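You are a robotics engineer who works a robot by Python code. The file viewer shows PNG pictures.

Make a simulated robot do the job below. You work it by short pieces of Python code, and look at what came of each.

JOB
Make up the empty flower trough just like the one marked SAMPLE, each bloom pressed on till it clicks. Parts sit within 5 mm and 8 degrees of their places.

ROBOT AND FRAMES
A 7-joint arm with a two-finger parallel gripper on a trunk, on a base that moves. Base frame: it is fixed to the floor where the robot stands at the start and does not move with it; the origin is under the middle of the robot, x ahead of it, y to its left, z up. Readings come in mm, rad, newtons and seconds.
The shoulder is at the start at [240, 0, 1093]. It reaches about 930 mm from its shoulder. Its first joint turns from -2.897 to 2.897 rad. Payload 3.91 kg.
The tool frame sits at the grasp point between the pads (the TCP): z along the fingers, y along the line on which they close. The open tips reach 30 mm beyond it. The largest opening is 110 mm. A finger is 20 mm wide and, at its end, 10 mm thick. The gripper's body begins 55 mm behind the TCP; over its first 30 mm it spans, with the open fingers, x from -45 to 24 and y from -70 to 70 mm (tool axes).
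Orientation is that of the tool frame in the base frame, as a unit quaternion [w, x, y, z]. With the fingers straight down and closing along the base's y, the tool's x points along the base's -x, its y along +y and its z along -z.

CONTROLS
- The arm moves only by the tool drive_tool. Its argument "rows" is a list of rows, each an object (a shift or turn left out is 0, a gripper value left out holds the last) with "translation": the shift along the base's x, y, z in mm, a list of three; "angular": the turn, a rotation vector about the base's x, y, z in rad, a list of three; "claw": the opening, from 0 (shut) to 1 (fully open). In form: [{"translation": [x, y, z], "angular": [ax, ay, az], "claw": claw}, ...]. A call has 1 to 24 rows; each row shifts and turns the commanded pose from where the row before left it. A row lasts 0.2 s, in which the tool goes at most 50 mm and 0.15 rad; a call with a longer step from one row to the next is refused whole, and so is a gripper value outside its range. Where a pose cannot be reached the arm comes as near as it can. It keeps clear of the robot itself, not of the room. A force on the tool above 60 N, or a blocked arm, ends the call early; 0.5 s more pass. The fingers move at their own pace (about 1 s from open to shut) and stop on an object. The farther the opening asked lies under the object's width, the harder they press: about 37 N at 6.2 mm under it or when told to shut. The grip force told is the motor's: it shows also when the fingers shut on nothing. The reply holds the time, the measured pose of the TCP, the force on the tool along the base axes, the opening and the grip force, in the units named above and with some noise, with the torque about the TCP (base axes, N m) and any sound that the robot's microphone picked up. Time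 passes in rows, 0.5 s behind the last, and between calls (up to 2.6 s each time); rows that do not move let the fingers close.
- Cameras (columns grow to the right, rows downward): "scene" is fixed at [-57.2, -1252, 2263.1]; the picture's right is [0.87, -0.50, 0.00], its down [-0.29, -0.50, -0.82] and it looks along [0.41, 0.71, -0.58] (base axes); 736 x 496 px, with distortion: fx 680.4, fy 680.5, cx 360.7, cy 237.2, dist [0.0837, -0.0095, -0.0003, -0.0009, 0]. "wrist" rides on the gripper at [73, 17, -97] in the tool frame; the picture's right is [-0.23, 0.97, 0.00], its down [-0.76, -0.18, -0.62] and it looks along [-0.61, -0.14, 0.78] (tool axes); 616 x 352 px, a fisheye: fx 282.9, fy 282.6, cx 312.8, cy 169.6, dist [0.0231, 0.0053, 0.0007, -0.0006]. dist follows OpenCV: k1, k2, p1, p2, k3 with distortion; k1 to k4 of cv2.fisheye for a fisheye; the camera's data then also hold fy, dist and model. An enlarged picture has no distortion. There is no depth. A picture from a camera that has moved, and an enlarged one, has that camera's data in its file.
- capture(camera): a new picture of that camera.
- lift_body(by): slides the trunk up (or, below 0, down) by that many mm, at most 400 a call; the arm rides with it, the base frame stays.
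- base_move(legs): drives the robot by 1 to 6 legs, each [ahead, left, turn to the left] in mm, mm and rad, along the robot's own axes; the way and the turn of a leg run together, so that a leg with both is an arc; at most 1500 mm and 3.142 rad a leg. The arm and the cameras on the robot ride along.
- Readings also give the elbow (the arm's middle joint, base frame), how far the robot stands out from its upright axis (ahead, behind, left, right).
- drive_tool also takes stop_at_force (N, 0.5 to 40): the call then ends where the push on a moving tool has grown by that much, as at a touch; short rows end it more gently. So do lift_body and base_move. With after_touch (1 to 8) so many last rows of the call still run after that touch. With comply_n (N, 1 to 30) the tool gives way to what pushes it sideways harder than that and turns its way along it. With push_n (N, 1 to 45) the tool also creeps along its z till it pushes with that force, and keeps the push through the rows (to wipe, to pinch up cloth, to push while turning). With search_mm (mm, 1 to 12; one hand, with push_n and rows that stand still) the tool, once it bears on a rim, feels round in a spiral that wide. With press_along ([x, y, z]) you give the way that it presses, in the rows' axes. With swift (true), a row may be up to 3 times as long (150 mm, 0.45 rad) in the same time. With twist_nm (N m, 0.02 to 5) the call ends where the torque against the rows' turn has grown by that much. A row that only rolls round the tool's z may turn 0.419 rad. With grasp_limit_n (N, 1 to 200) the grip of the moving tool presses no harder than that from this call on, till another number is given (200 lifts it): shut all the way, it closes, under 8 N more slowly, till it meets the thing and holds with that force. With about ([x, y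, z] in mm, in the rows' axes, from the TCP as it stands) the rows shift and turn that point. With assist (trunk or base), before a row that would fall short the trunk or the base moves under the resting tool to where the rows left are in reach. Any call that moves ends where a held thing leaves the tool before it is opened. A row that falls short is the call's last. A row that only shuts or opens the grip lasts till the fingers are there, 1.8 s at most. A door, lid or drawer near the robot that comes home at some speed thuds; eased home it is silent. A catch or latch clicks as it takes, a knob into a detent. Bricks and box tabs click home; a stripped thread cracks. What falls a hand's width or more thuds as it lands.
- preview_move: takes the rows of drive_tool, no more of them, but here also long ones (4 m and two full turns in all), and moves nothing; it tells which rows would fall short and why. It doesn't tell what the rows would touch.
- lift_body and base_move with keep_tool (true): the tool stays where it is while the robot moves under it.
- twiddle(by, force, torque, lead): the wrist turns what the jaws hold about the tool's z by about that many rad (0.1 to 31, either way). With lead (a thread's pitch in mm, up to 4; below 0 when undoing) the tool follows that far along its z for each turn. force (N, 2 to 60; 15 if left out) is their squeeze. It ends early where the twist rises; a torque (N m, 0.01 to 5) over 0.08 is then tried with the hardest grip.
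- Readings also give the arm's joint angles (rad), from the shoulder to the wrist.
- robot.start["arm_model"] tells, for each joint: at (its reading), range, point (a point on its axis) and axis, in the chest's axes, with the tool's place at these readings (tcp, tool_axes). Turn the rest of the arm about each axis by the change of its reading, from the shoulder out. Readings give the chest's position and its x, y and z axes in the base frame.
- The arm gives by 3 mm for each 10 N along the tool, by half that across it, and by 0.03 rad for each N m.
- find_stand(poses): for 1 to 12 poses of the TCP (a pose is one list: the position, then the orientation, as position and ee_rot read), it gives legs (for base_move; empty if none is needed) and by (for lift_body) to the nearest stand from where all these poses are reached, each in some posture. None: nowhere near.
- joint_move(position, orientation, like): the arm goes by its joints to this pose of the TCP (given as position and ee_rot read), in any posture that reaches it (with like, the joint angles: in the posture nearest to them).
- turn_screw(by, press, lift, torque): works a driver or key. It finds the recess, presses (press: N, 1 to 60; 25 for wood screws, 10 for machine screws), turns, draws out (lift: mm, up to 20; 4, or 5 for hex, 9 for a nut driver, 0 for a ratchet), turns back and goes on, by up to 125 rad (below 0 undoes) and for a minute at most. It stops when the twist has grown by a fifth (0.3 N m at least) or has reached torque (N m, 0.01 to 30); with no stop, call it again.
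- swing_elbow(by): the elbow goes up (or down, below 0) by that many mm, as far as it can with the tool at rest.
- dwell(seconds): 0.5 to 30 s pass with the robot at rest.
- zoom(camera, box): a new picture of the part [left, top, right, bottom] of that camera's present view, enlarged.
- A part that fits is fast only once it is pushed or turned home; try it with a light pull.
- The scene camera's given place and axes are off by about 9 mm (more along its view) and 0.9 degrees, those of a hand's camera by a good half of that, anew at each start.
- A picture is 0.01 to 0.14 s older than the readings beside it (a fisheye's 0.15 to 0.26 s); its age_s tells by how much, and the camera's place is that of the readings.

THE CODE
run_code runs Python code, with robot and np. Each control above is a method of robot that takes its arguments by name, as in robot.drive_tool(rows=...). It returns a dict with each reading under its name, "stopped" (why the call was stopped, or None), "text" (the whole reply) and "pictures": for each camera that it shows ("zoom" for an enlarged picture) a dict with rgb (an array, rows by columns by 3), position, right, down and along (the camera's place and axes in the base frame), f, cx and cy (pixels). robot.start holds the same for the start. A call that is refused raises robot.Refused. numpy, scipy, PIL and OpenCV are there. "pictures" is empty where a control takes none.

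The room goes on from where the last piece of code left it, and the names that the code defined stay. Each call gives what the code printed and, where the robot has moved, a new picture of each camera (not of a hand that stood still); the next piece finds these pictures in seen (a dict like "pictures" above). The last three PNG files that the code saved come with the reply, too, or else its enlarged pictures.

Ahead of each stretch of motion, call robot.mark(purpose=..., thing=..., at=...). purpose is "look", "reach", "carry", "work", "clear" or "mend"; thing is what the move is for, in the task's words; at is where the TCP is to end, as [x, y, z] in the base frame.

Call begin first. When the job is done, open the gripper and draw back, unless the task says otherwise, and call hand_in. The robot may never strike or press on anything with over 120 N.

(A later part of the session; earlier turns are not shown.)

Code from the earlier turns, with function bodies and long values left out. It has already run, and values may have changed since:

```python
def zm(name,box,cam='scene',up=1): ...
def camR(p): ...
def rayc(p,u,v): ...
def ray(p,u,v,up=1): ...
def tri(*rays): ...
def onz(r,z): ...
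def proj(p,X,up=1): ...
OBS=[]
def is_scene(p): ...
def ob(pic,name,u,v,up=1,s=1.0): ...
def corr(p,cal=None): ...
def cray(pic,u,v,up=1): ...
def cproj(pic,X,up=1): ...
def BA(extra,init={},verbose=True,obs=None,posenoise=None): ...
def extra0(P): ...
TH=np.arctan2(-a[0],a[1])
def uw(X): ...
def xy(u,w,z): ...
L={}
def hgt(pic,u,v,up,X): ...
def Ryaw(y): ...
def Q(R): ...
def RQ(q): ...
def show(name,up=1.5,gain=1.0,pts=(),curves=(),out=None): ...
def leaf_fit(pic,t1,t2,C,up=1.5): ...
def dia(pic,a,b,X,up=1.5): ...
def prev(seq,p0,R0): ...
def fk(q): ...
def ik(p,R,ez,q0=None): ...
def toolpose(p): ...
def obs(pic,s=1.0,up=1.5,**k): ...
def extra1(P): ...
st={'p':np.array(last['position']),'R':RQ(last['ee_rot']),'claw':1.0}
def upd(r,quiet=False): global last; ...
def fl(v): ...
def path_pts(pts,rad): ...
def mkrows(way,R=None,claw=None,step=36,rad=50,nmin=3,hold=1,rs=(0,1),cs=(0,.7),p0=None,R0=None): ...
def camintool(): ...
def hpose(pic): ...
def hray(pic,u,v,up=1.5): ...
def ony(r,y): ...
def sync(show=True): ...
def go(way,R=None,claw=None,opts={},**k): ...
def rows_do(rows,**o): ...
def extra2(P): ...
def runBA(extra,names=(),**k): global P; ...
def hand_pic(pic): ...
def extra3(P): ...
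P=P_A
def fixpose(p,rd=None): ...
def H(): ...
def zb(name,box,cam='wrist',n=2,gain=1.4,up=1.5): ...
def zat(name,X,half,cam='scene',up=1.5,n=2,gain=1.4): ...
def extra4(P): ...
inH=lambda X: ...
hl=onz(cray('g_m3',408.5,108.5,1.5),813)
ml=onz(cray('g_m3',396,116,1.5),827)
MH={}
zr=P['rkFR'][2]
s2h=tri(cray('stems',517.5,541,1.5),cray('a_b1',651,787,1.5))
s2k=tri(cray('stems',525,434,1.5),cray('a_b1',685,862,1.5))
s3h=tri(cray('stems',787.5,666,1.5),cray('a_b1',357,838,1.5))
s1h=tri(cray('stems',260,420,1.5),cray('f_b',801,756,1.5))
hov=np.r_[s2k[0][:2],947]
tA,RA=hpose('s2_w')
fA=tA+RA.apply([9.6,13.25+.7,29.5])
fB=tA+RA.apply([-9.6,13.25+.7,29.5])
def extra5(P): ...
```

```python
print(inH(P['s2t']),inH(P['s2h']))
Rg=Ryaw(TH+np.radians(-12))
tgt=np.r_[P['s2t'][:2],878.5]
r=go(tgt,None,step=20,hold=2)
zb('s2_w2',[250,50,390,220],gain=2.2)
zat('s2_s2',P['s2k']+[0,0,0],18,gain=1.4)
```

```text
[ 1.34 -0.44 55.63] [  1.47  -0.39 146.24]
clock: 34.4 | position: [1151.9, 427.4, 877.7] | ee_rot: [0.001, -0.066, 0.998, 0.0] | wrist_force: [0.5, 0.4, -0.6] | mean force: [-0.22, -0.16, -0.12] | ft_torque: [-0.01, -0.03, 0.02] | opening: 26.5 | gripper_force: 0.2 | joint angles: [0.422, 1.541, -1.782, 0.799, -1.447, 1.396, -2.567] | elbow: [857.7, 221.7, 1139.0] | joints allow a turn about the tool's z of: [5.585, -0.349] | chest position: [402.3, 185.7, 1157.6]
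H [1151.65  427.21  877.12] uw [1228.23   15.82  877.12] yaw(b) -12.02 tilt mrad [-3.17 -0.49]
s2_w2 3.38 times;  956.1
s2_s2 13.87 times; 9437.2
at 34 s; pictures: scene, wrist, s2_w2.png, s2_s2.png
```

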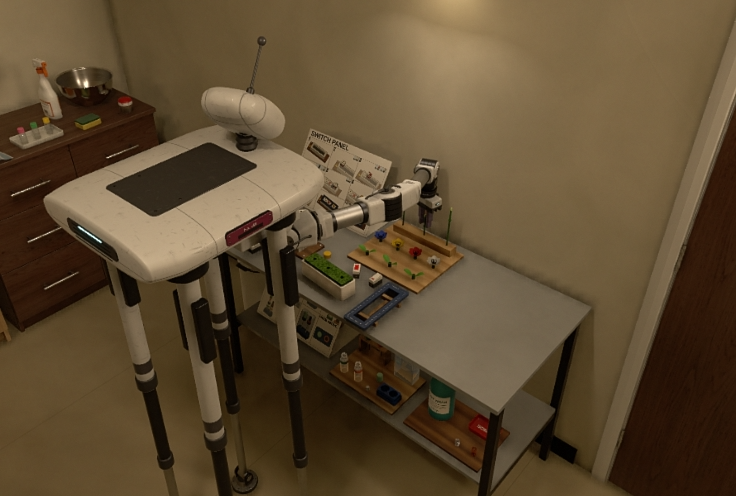

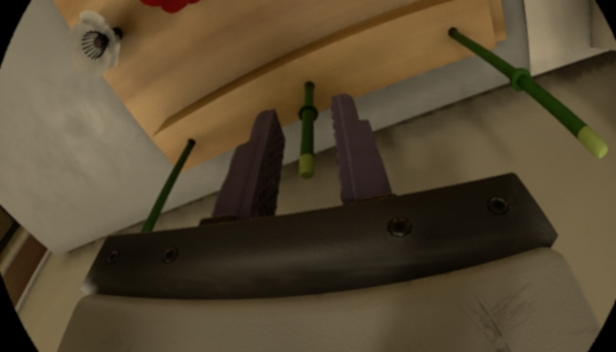

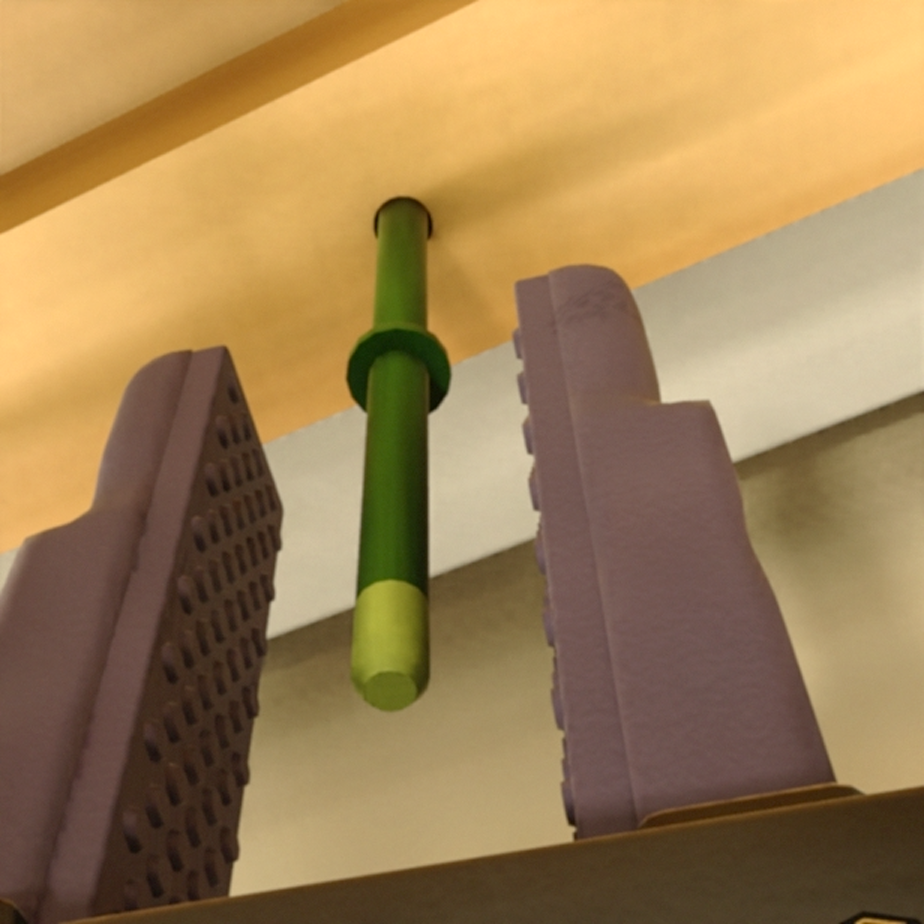

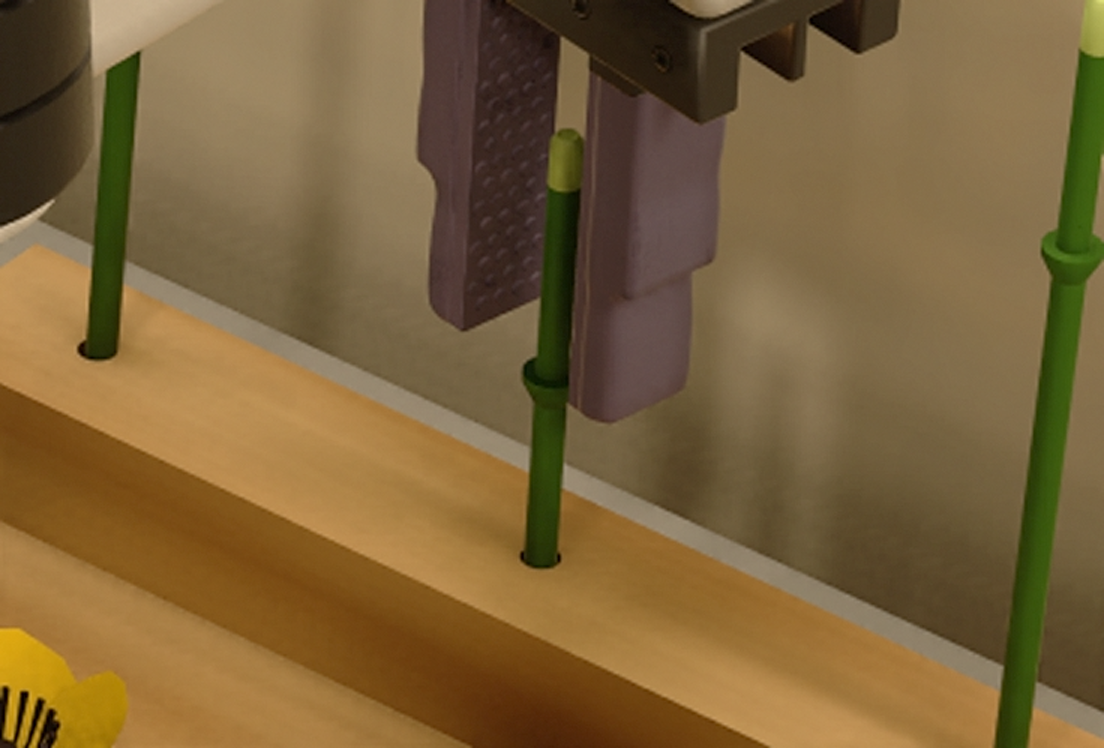

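```python
for n,uv in dict(s2t=(390,691),s2k=(398.5,377),s2h=(403,224)).items(): print(n,onz(hray('s2_w2',*uv),st['p'][2]-P[n][2]))
obs('s2_w2',s2t=(390,691),s2k=(398.5,377),s2h=(403,224))
zb('s1_w2',[440,20,612,165],gain=1.6)
zg=st['p'][2]
r=rows_do([{'claw':0.0}],grasp_limit_n=32)
assert 3<r['opening']<7.5
tipL=zg-770
hov=np.r_[P['hR'][:2],836+tipL]
robot.mark(purpose='carry',thing='short stem',at=fl(np.r_[P['hR'][:2],777+tipL]))
p0=st['p'].copy()
rows=[{'translation':[0,0,z]} for z in (3,7,11,15)]+mkrows([p0+[0,0,100],hov+[0,0,35],hov],None,p0=p0+[0,0,36],step=42,rad=45,hold=2)[1:]
print(len(rows),[round(np.linalg.norm(r['translation']),1) for r in rows])
```

```text
s2t [ -0.64   0.18 -15.08]
s2k [-1.06  0.01 36.12]
s2h [-0.41  0.19 75.53]
s1_w2 1.02 times;  289.6
clock: 35.8 | position: [1151.8, 427.5, 877.7] | ee_rot: [0.002, -0.068, 0.998, 0.0] | wrist_force: [0.5, -0.5, 0.5] | mean force: [0.06, -0.06, 0.03] | ft_torque: [0.01, -0.01, 0.02] | opening: 5.1 | gripper_force: 37.1 | joint angles: [0.422, 1.541, -1.782, 0.799, -1.447, 1.395, -2.567] | elbow: [857.7, 221.7, 1139.0] | joints allow a turn about the tool's z of: [5.585, -0.349] | chest position: [402.3, 185.7, 1157.6]
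H [1151.59  427.27  877.17] uw [1228.2    15.9   877.17] yaw(b) -11.88 tilt mrad [-4.38 -0.62]
23 [np.float64(3.0), np.float64(7.0), np.float64(11.0), np.float64(15.0), np.float64(12.1), np.float64(19.0), np.float64(24.4), np.float64(29.4), np.float64(33.8), np.float64(36.7), np.float64(38.7), np.float64(39.7), np.float64(39.7), np.float64(38.7), np.float64(36.7), np.float64(33.8), np.float64(29.8), np.float64(24.7), np.float64(18.6), np.float64(12.1), np.float64(4.3), np.float64(0.0), np.float64(0.0)]
at 36 s; pictures: scene, wrist, s1_w2.png
```

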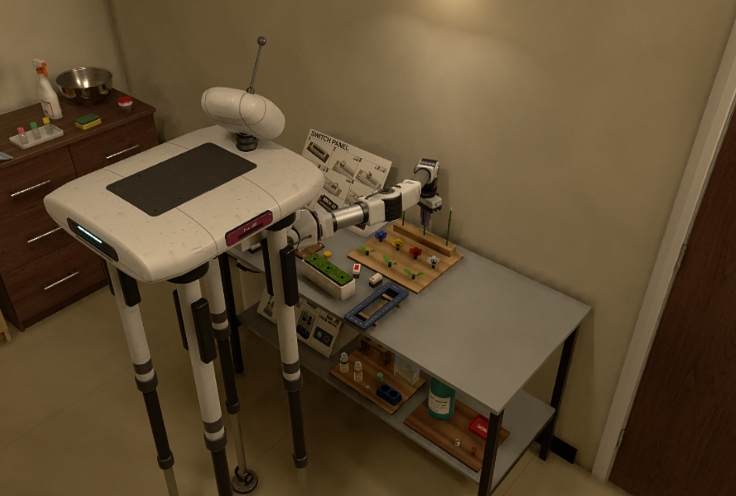

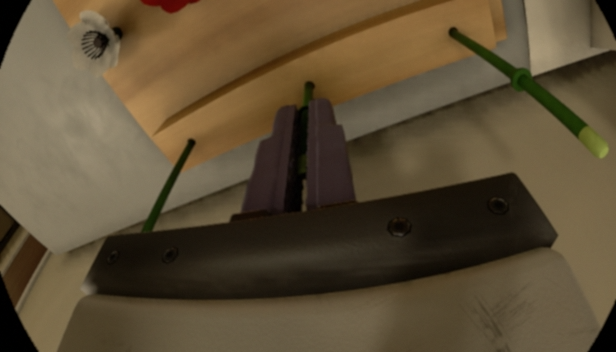

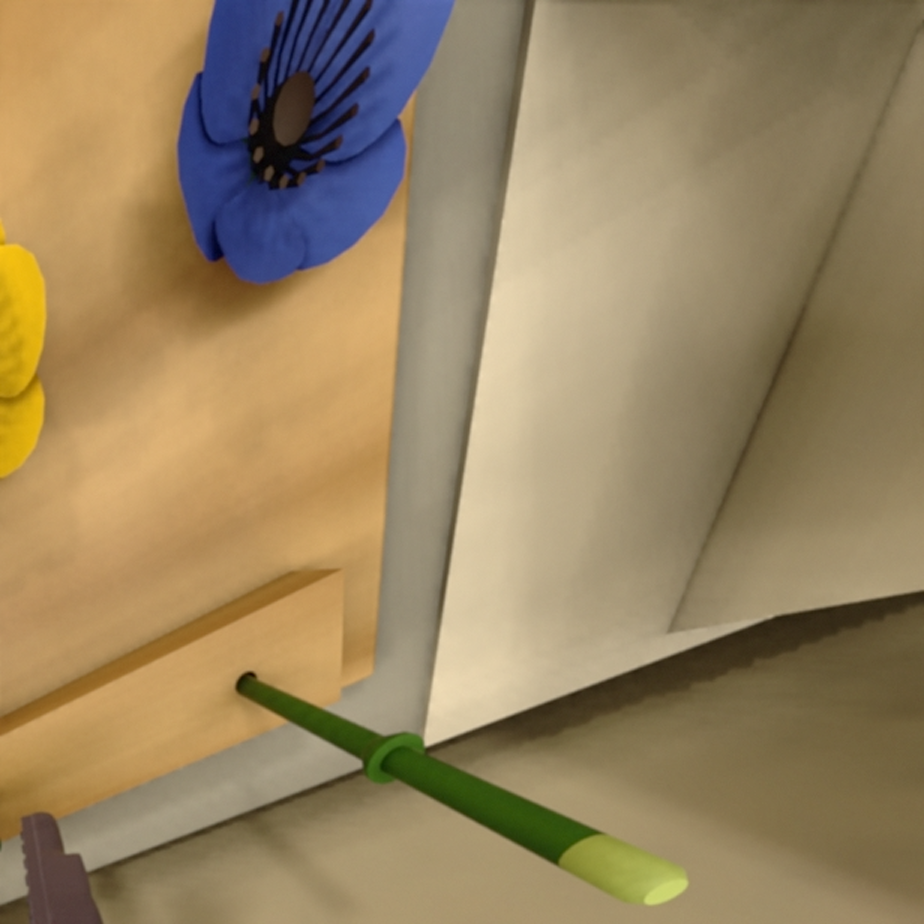

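```python
obs('s1_w2',s=.8,s1t=(665,890),s1k=(395,758),s1h=(246.5,685),rkFL=(342,570),bl=(293,107))
zb('s2_w3',[280,65,340,125],gain=2.0)
pv=robot.preview_move(rows=rows+[{'translation':[0,0,-62]}]); print(pv['text'])
if 'every row' in pv['text']:
    rows_do(rows)
    zb('i2_w',[275,35,345,115],gain=2.2)
    zat('i2_s',P['hR']+[0,0,35],14,gain=1.6)
```

```text
s2_w3 8.12 times;  2297.9
every row is in reach
clock: 40.5 | position: [753.8, 329.7, 938.8] | ee_rot: [-0.002, -0.067, 0.998, -0.001] | wrist_force: [0.2, -0.5, 0.0] | mean force: [0.16, -0.12, 0.03] | ft_torque: [0.0, 0.04, -0.01] | opening: 5.1 | gripper_force: 37.4 | joint angles: [1.175, 1.826, -1.703, 2.539, -1.529, 1.288, -1.597] | elbow: [757.1, -16.9, 1243.7] | joints allow a turn about the tool's z of: [4.538, -1.396] | chest position: [400.8, 187.0, 1158.0]
H [754.14 329.98 938.78] uw [821.15  57.67 938.78] yaw(b) -11.95 tilt mrad [3.73 2.63]
i2_w 6.80 times;  1923.0
i2_s 15.51 times; 10550.3
at 41 s; pictures: scene, wrist, s2_w3.png, i2_w.png, i2_s.png
```

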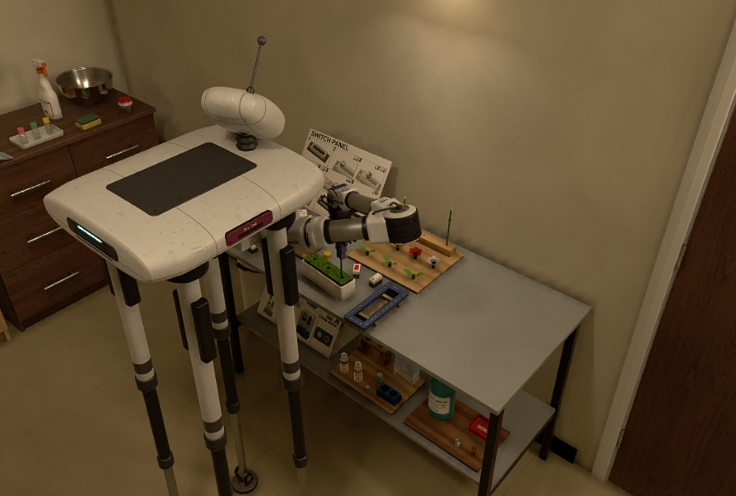

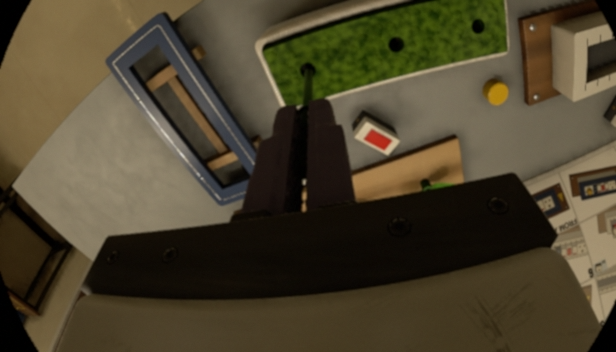

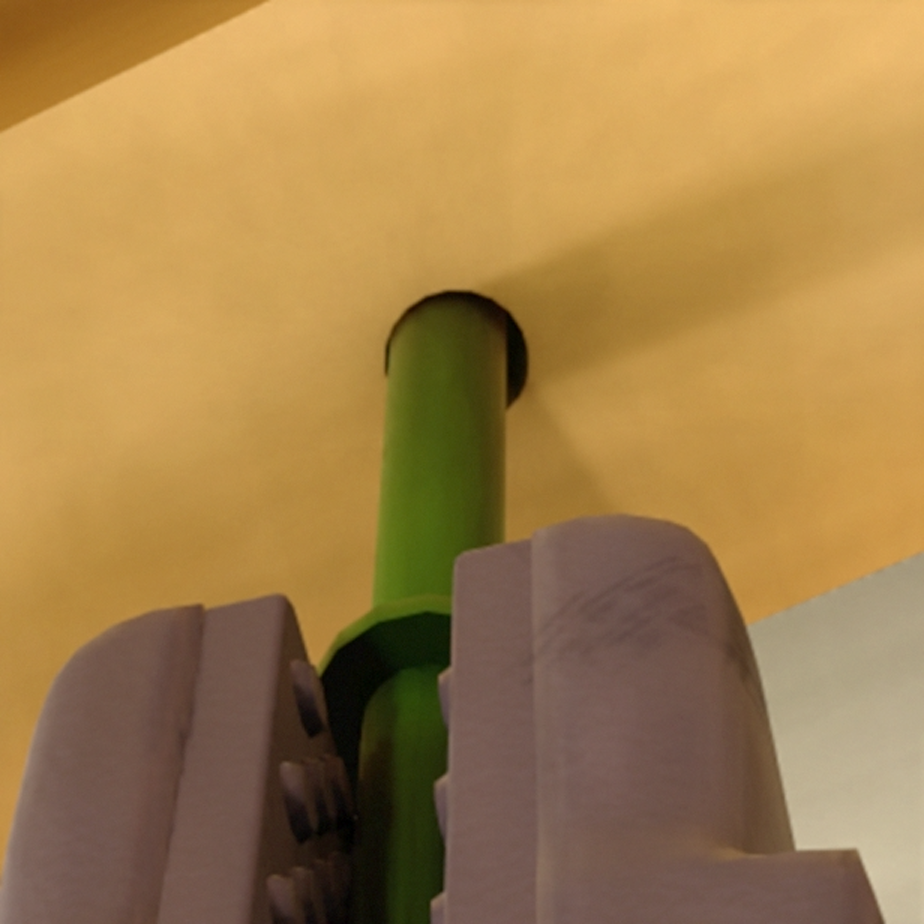

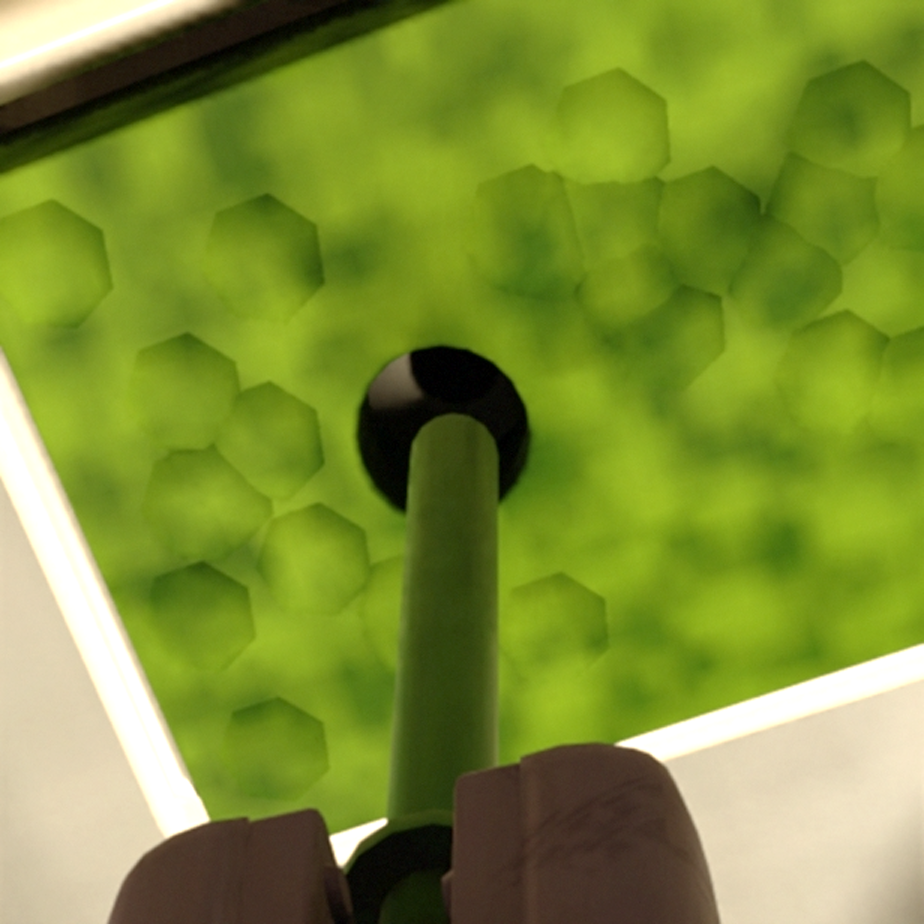

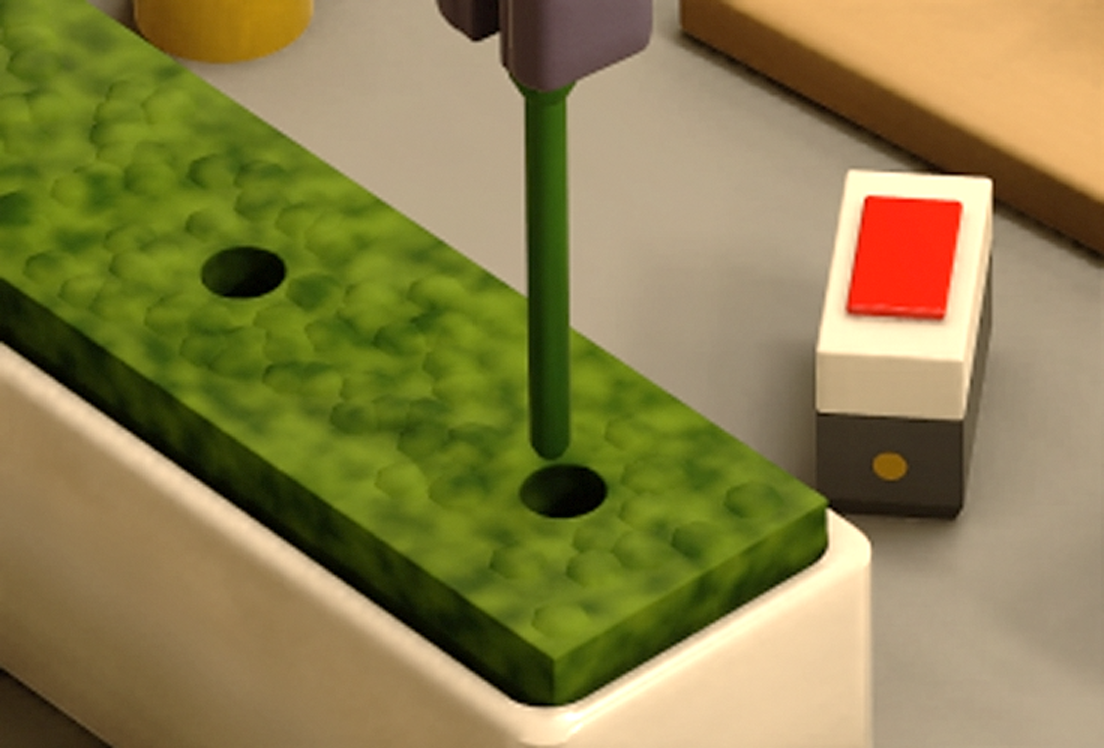

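```python
def shifted(pic,uv,off): o,d=cray(pic,*uv,1.5); return o+off,d
off=P['hR']-onz(cray('i2_w',455,358,1.5),P['hR'][2]); print('off',uw(off))
mR=onz(cray('i2_s',563,491,1.5),827.3); print('moss hole scene',uw(mR-P['hR']),'wrist',uw(onz(shifted('i2_w',(443.5,434),off),827.3)-P['hR']))
tip,e=tri(shifted('i2_w',(455,458),off),cray('i2_s',549.5,443,1.5)); print('tip',uw(tip-P['hR']),e,inH(tip-off))
def plane(r1,r2): n=np.cross(r1[1],r2[1]); return n/np.linalg.norm(n)
n1=plane(cray('i2_s',545.5,110,1.5),cray('i2_s',549.5,443,1.5)); n2=plane(cray('i2_w',455,458,1.5),cray('i2_w',445,760,1.5))
a=np.cross(n1,n2);a/=a[2];print('lean',uw(a)*1000)
```

```text
off [-0.53  0.11  0.  ]
moss hole scene [ 0.71 -1.06 13.98] wrist [ 0.72 -1.03 13.98]
tip [-0.08  0.43 22.55] [0.2, 0.2] [ -0.    -0.18 102.92]
lean [  10.7    -1.41 1000.  ]
at 41 s; pictures: none, as the robot has not moved
```

```python
rows=[{'translation':fl(xy(0,-.3,-3))}]+[{'translation':[0,0,-4.5]}]*3+[{'translation':[0,0,-2.5]}]*4+[{'translation':[0,0,-4]}]*6+[{'translation':[0,0,-2.5]}]*5
r=rows_do(rows,stop_at_force=5)
zb('i2_w2',[270,60,350,150],gain=2.2)
zat('i2_s2',P['hR']+[0,0,35],14,gain=1.6)
```

```text
clock: 44.7 | position: [752.5, 330.3, 882.4] | ee_rot: [0.001, -0.066, 0.998, 0.002] | wrist_force: [0.9, 0.6, 1.1] | ft_torque: [-0.03, 0.01, -0.02] | opening: 5.1 | gripper_force: 37.3 | joint angles: [1.129, 1.752, -1.895, 2.519, -1.731, 1.232, -1.55] | elbow: [769.5, -13.4, 1212.4] | joints allow a turn about the tool's z of: [4.712, -1.396] | chest position: [400.7, 187.0, 1158.0] | stopped in row 18: the force on the tool changed by as much as was asked; the commanded pose now lies on the row's line, as far along as the tool got
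H [752.51 329.52 882.52] uw [819.46  57.78 882.52] yaw(b) -12.02 tilt mrad [-1.14 -3.37]
i2_w2 6.39 times;  1807.1
i2_s2 15.51 times; 10550.3
at 45 s; pictures: scene, wrist, i2_w2.png, i2_s2.png
```

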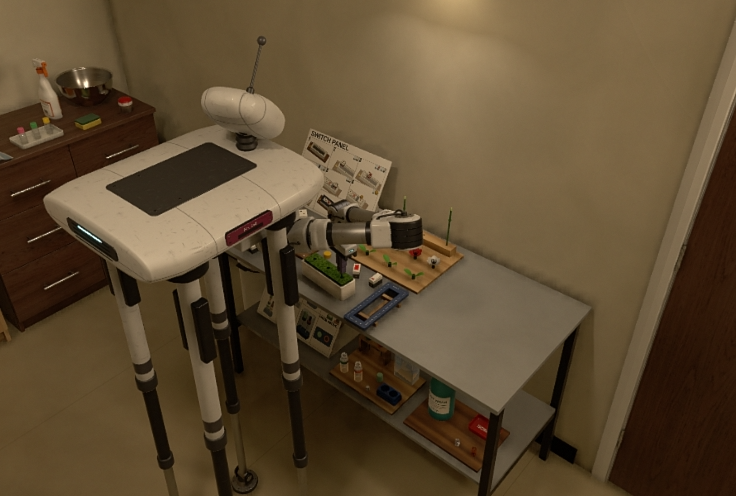

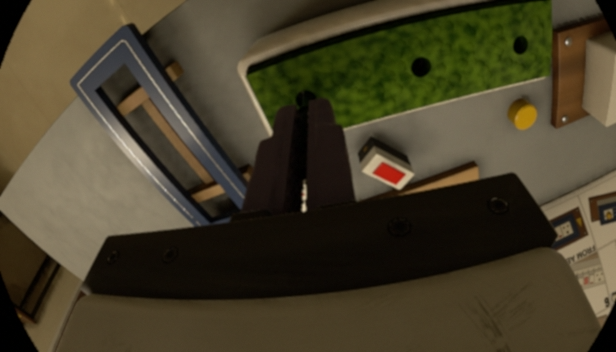

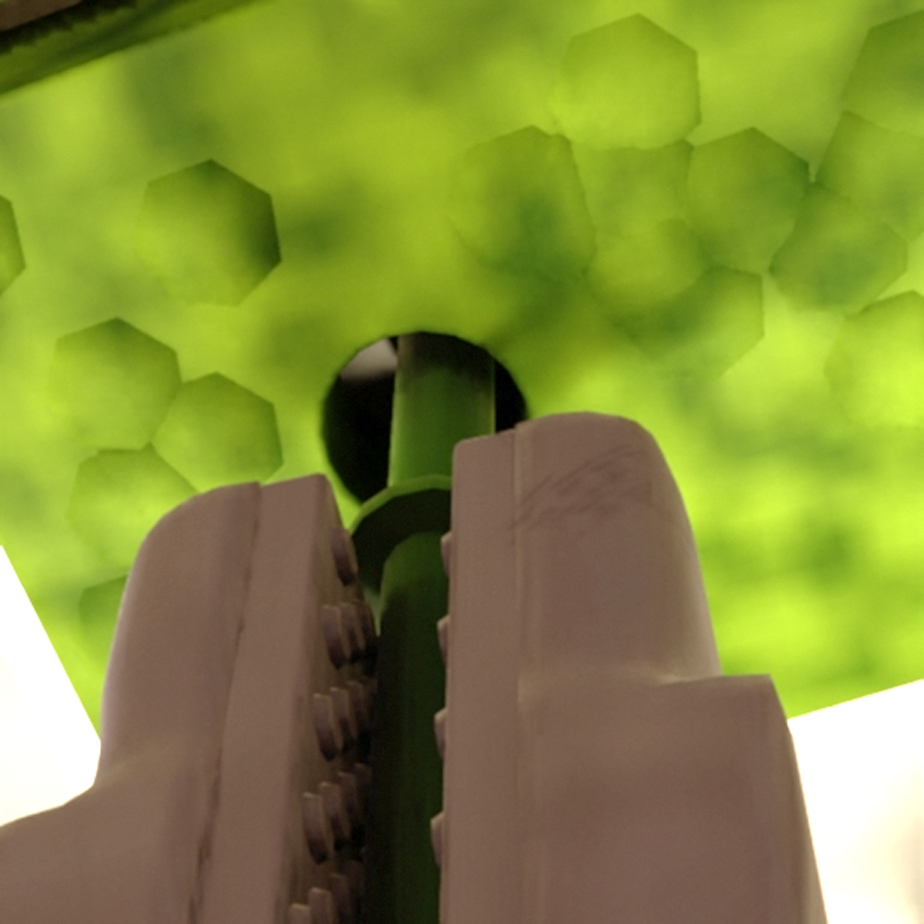

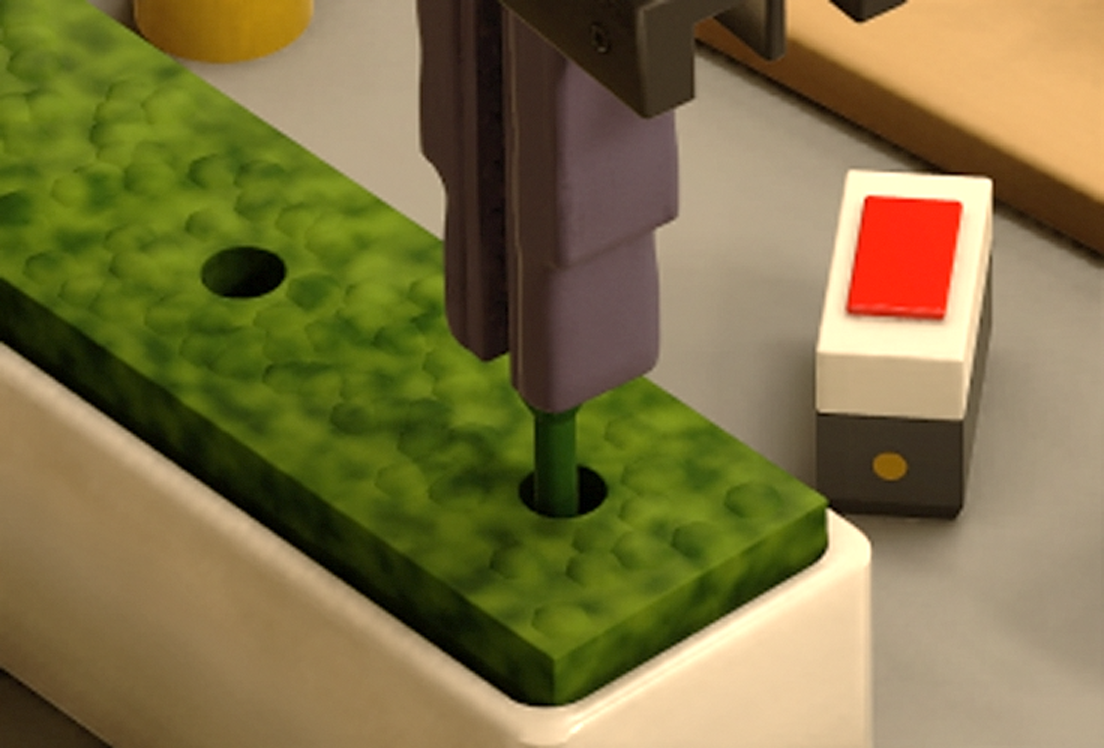

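```python
def halfext(pic,a,b,C):
    o,d1=cray(pic,*a,1.5);_,d2=cray(pic,*b,1.5)
    az=lambda d:np.arctan2(d[1],d[0])
    return abs(az(d1)-az(d2))*np.linalg.norm((C-o)[:2])/2, np.degrees(az(C-o)-TH)
tab=[]
for n,pic,a,b in [('l2','sc_l2',(194,350),(508,530)),('l1','sc_l1',(135,351),(524,488)),('l3','blooms',(226,491),(573,568))]:
    h,v=halfext(pic,a,b,P[n]); d=P[n+'a']-P[n+'b']; ang=np.degrees(np.arctan2(d[1],d[0])-TH); tab.append((h,ang-v)); print(n,h,ang-180,ang-v)
for n,uv in dict(sL=(303,355),sM=(540,229),sR=(769,107)).items(): L[n]=onz(cray('s_bot',*uv,1.5),827.3)
d=L['sR']-L['sL']; ys=np.degrees(np.arctan2(d[1],d[0])-TH); print('sample yaw',ys,np.linalg.norm(d))
d=P['hR']-P['hL']; yt=np.degrees(np.arctan2(d[1],d[0])-TH); print('trough',yt)
tab=np.array(tab)
for n,pic,a,b in [('sL','sr',(417,533),(704,362)),('sR','sb',(414,522),(703,368)),('sM','sw',(351,495),(775,392))]:
    h,v=halfext(pic,a,b,L[n]); rel=np.polyval(np.polyfit(tab[:,0],tab[:,1],2),h); print(n,h,v,rel,'sample angle',v-rel,'rel. to trough',v-rel-ys,'target',v-rel-ys+yt)
print('collars top',hgt('s_top',314,587,1.5,L['sL']),hgt('s_top',518,352,1.5,L['sM']),hgt('s_top',750,487,1.5,L['sR']))
print('socket bottom',hgt('s_top',304,505,1.5,L['sL']),hgt('s_top',508,268,1.5,L['sM']),hgt('s_top',742,408,1.5,L['sR']))
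print('dome',hgt('s_top',292,408,1.5,L['sL']),hgt('s_top',499,173,1.5,L['sM']),hgt('s_top',734,316,1.5,L['sR']))
```

```text
l2 25.44267243970154 -101.7162708940418 40.44515095458379
l1 31.82454044648638 -82.33980529640587 57.41963206371819
l3 36.020984000148 -71.13060551627123 73.5927416815791
sample yaw -0.39219177361259416 139.61706678366681
trough -96.11414350462373
sL 24.55558830239344 52.31587100964556 38.81363252658251 sample angle 13.502238483063053 rel. to trough 13.894430256675648 target -82.21971324794808
sR 25.412043011877522 49.606580374504816 40.385856081649095 sample angle 9.22072429285572 rel. to trough 9.612916066468316 target -86.50122743815541
sM 35.20510531786363 50.934111089227336 70.13697148315701 sample angle -19.202860393929676 rel. to trough -18.81066862031708 target -114.92481212494081
collars top (np.float64(898.0), np.float64(0.0)) (np.float64(933.4), np.float64(0.2)) (np.float64(863.7), np.float64(0.1))
socket bottom (np.float64(921.2), np.float64(0.1)) (np.float64(957.0), np.float64(0.1)) (np.float64(886.8), np.float64(0.1))
dome (np.float64(948.4), np.float64(0.2)) (np.float64(983.4), np.float64(0.1)) (np.float64(913.4), np.float64(0.1))
at 45 s; pictures: none, as the robot has not moved
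```

```python
LEAF_T=dict(hL=-82.2,hM=-114.9,hR=-86.5)
robot.mark(purpose='clear',thing='short stem',at=fl(st['p']+[0,0,60]))
rows_do([{'claw':28/110}])
zb('i2_w3',[250,50,390,220],gain=2.2)
zat('i2_s3',P['hR']+[0,0,50],16,gain=1.6)
hov=np.r_[P['l3'][:2],840]
robot.mark(purpose='reach',thing='leaf collar',at=fl(np.r_[P['l3'][:2],802.5]))
go([st['p']+[0,0,95],hov+[0,0,60],hov],Ryaw(TH+np.radians(-71.1)),step=38,rad=42,rs=(.2,.9),hold=2)
zb('l3_w',[230,20,390,190],gain=1.5)
```

```text
clock: 45.4 | position: [752.5, 330.3, 882.4] | ee_rot: [0.001, -0.066, 0.998, 0.002] | wrist_force: [-0.5, -0.2, 1.2] | mean force: [0.09, -0.19, 0.05] | ft_torque: [-0.01, 0.01, 0.03] | opening: 28.0 | gripper_force: 0.1 | joint angles: [1.129, 1.752, -1.895, 2.519, -1.731, 1.232, -1.55] | elbow: [769.5, -13.4, 1212.4] | joints allow a turn about the tool's z of: [4.712, -1.396] | chest position: [400.8, 187.0, 1158.0]
H [752.51 329.52 882.52] uw [819.46  57.78 882.52] yaw(b) -12.02 tilt mrad [-1.13 -3.38]
i2_w3 3.38 times;  956.1
i2_s3 15.51 times; 10550.3
clock: 49.3 | position: [998.4, 261.8, 841.7] | ee_rot: [0.0, 0.433, 0.902, -0.002] | wrist_force: [0.1, -0.8, -0.1] | mean force: [-0.14, 0.3, 0.19] | ft_torque: [0.01, 0.06, -0.02] | opening: 28.0 | gripper_force: 0.1 | joint angles: [1.075, 1.655, -1.934, 1.747, -1.548, 1.204, -1.257] | elbow: [786.8, 1.2, 1179.8] | joints allow a turn about the tool's z of: [4.189, -1.745] | chest position: [400.8, 187.0, 1158.0]
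H [998.8  261.68 841.96] uw [1028.68  -88.79  841.96] yaw(b) -70.91 tilt mrad [1.68 4.54]
l3_w 3.24 times;  916.7
at 49 s; pictures: scene, wrist, i2_w3.png, i2_s3.png, l3_w.png
```

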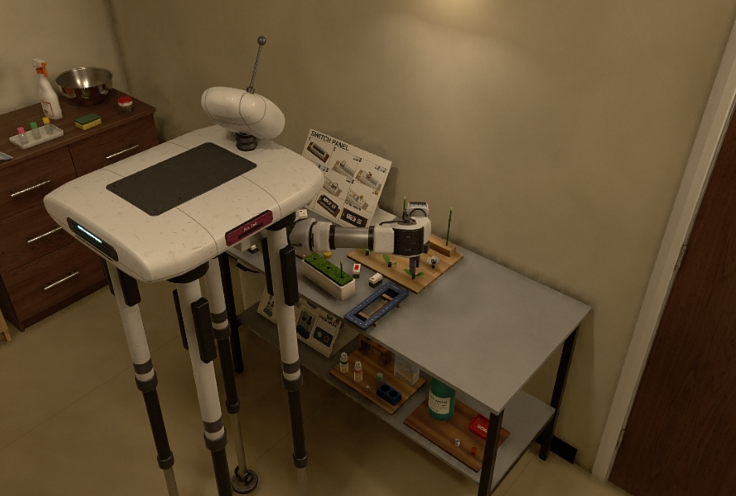

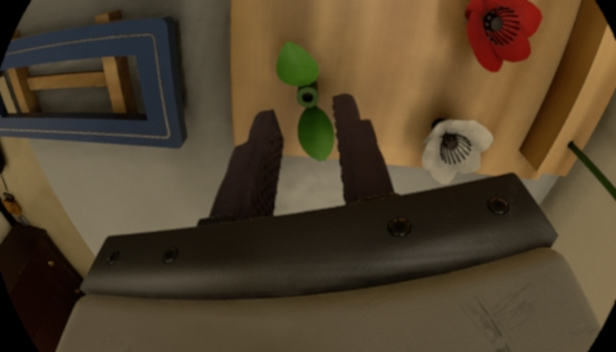

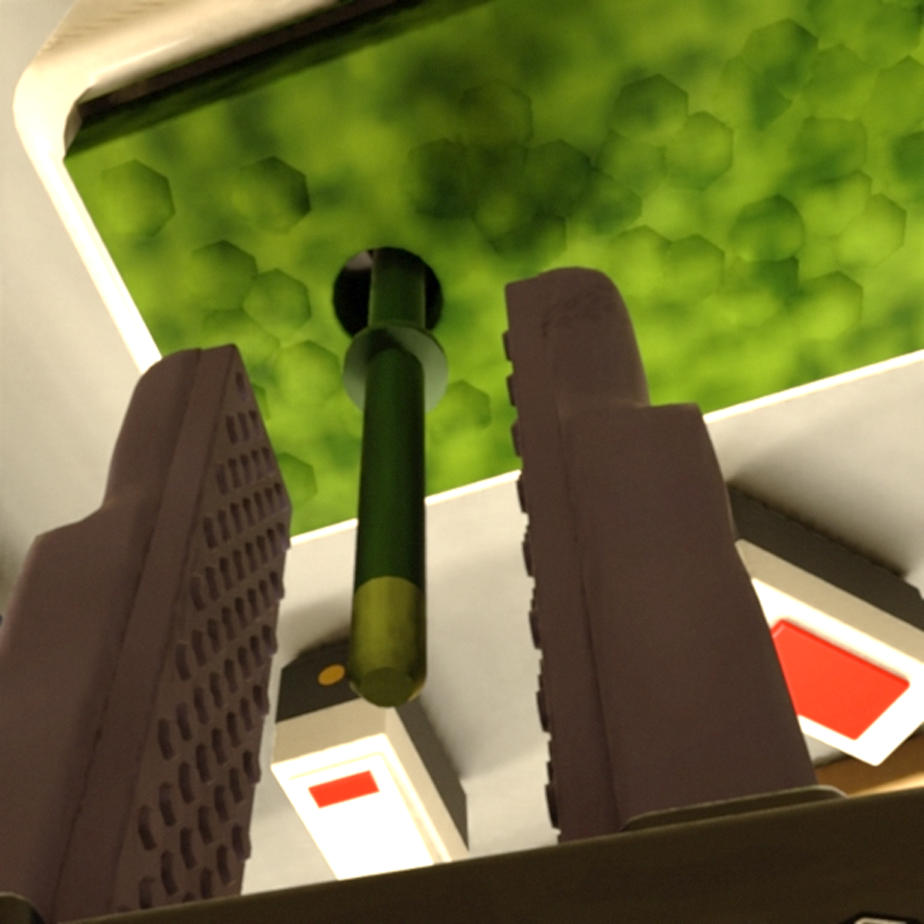

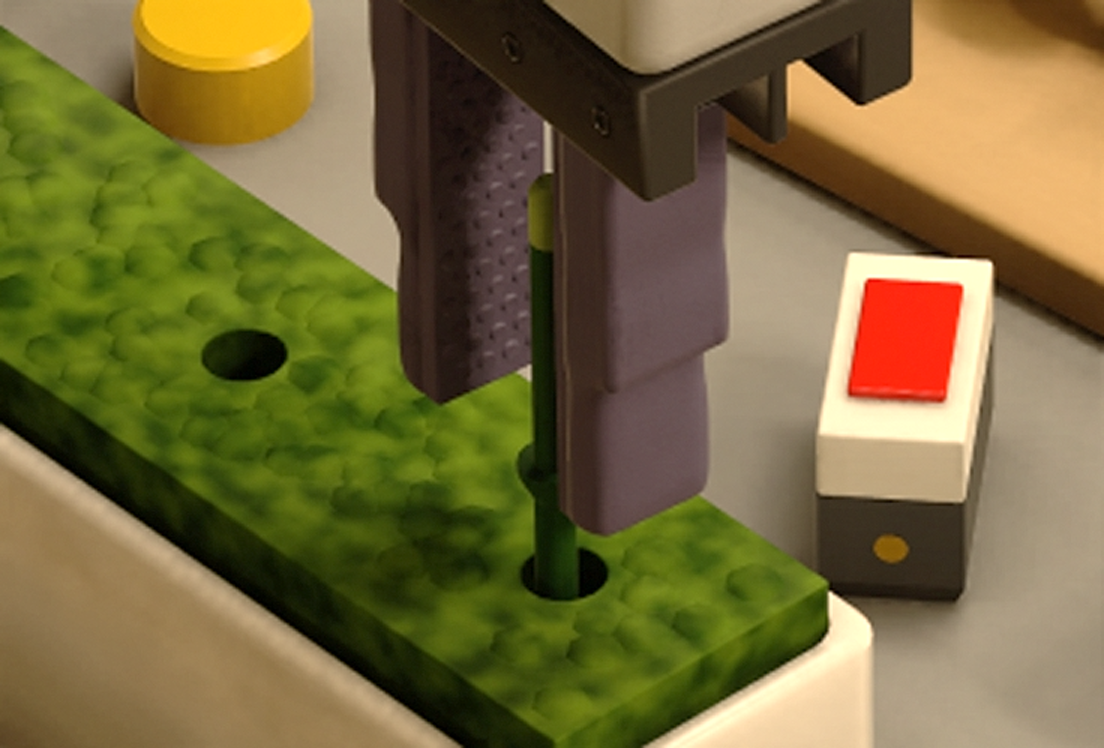

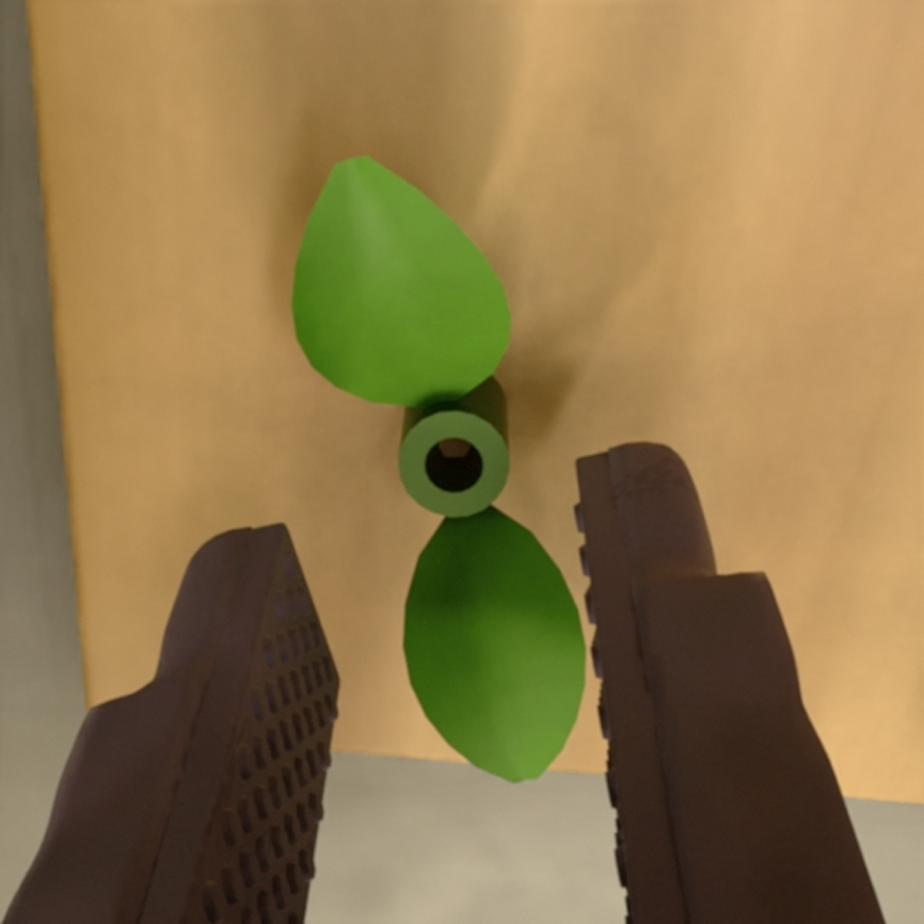

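```python
print(onz(hray('l3_w',454,464.5),st['p'][2]-P['l3'][2]), inH(P['l3']))
print([onz(hray('l3_w',*uv),st['p'][2]-799.5) for uv in [(350,159),(526,780)]])
print('stem top',uw(onz(cray('i2_w3',386,686,1.5),897.6)),'moss hole',uw(onz(cray('i2_w3',388,296,1.5),827.3)-P['hR']))
zb('l3_bl',[410,0,560,190],gain=1.4)
zat('i2_s4',P['hR']+[0,0,50],16,gain=1.6)
zat('l3_s',P['l3']+[0,0,10],16,gain=1.4)
```

```text
[ 0.74 -0.14 54.54] [ 1.48  0.1  54.54]
[array([37.64, -1.02, 42.46]), array([-37.35,   0.17,  42.46])]
stem top [819.53  57.73 897.6 ] moss hole [-0.47 -0.51 13.98]
l3_bl 2.10 times;  594.8
i2_s4 15.51 times; 10550.3
l3_s 15.51 times; 10550.3
at 49 s; pictures: l3_bl.png, i2_s4.png, l3_s.png
```

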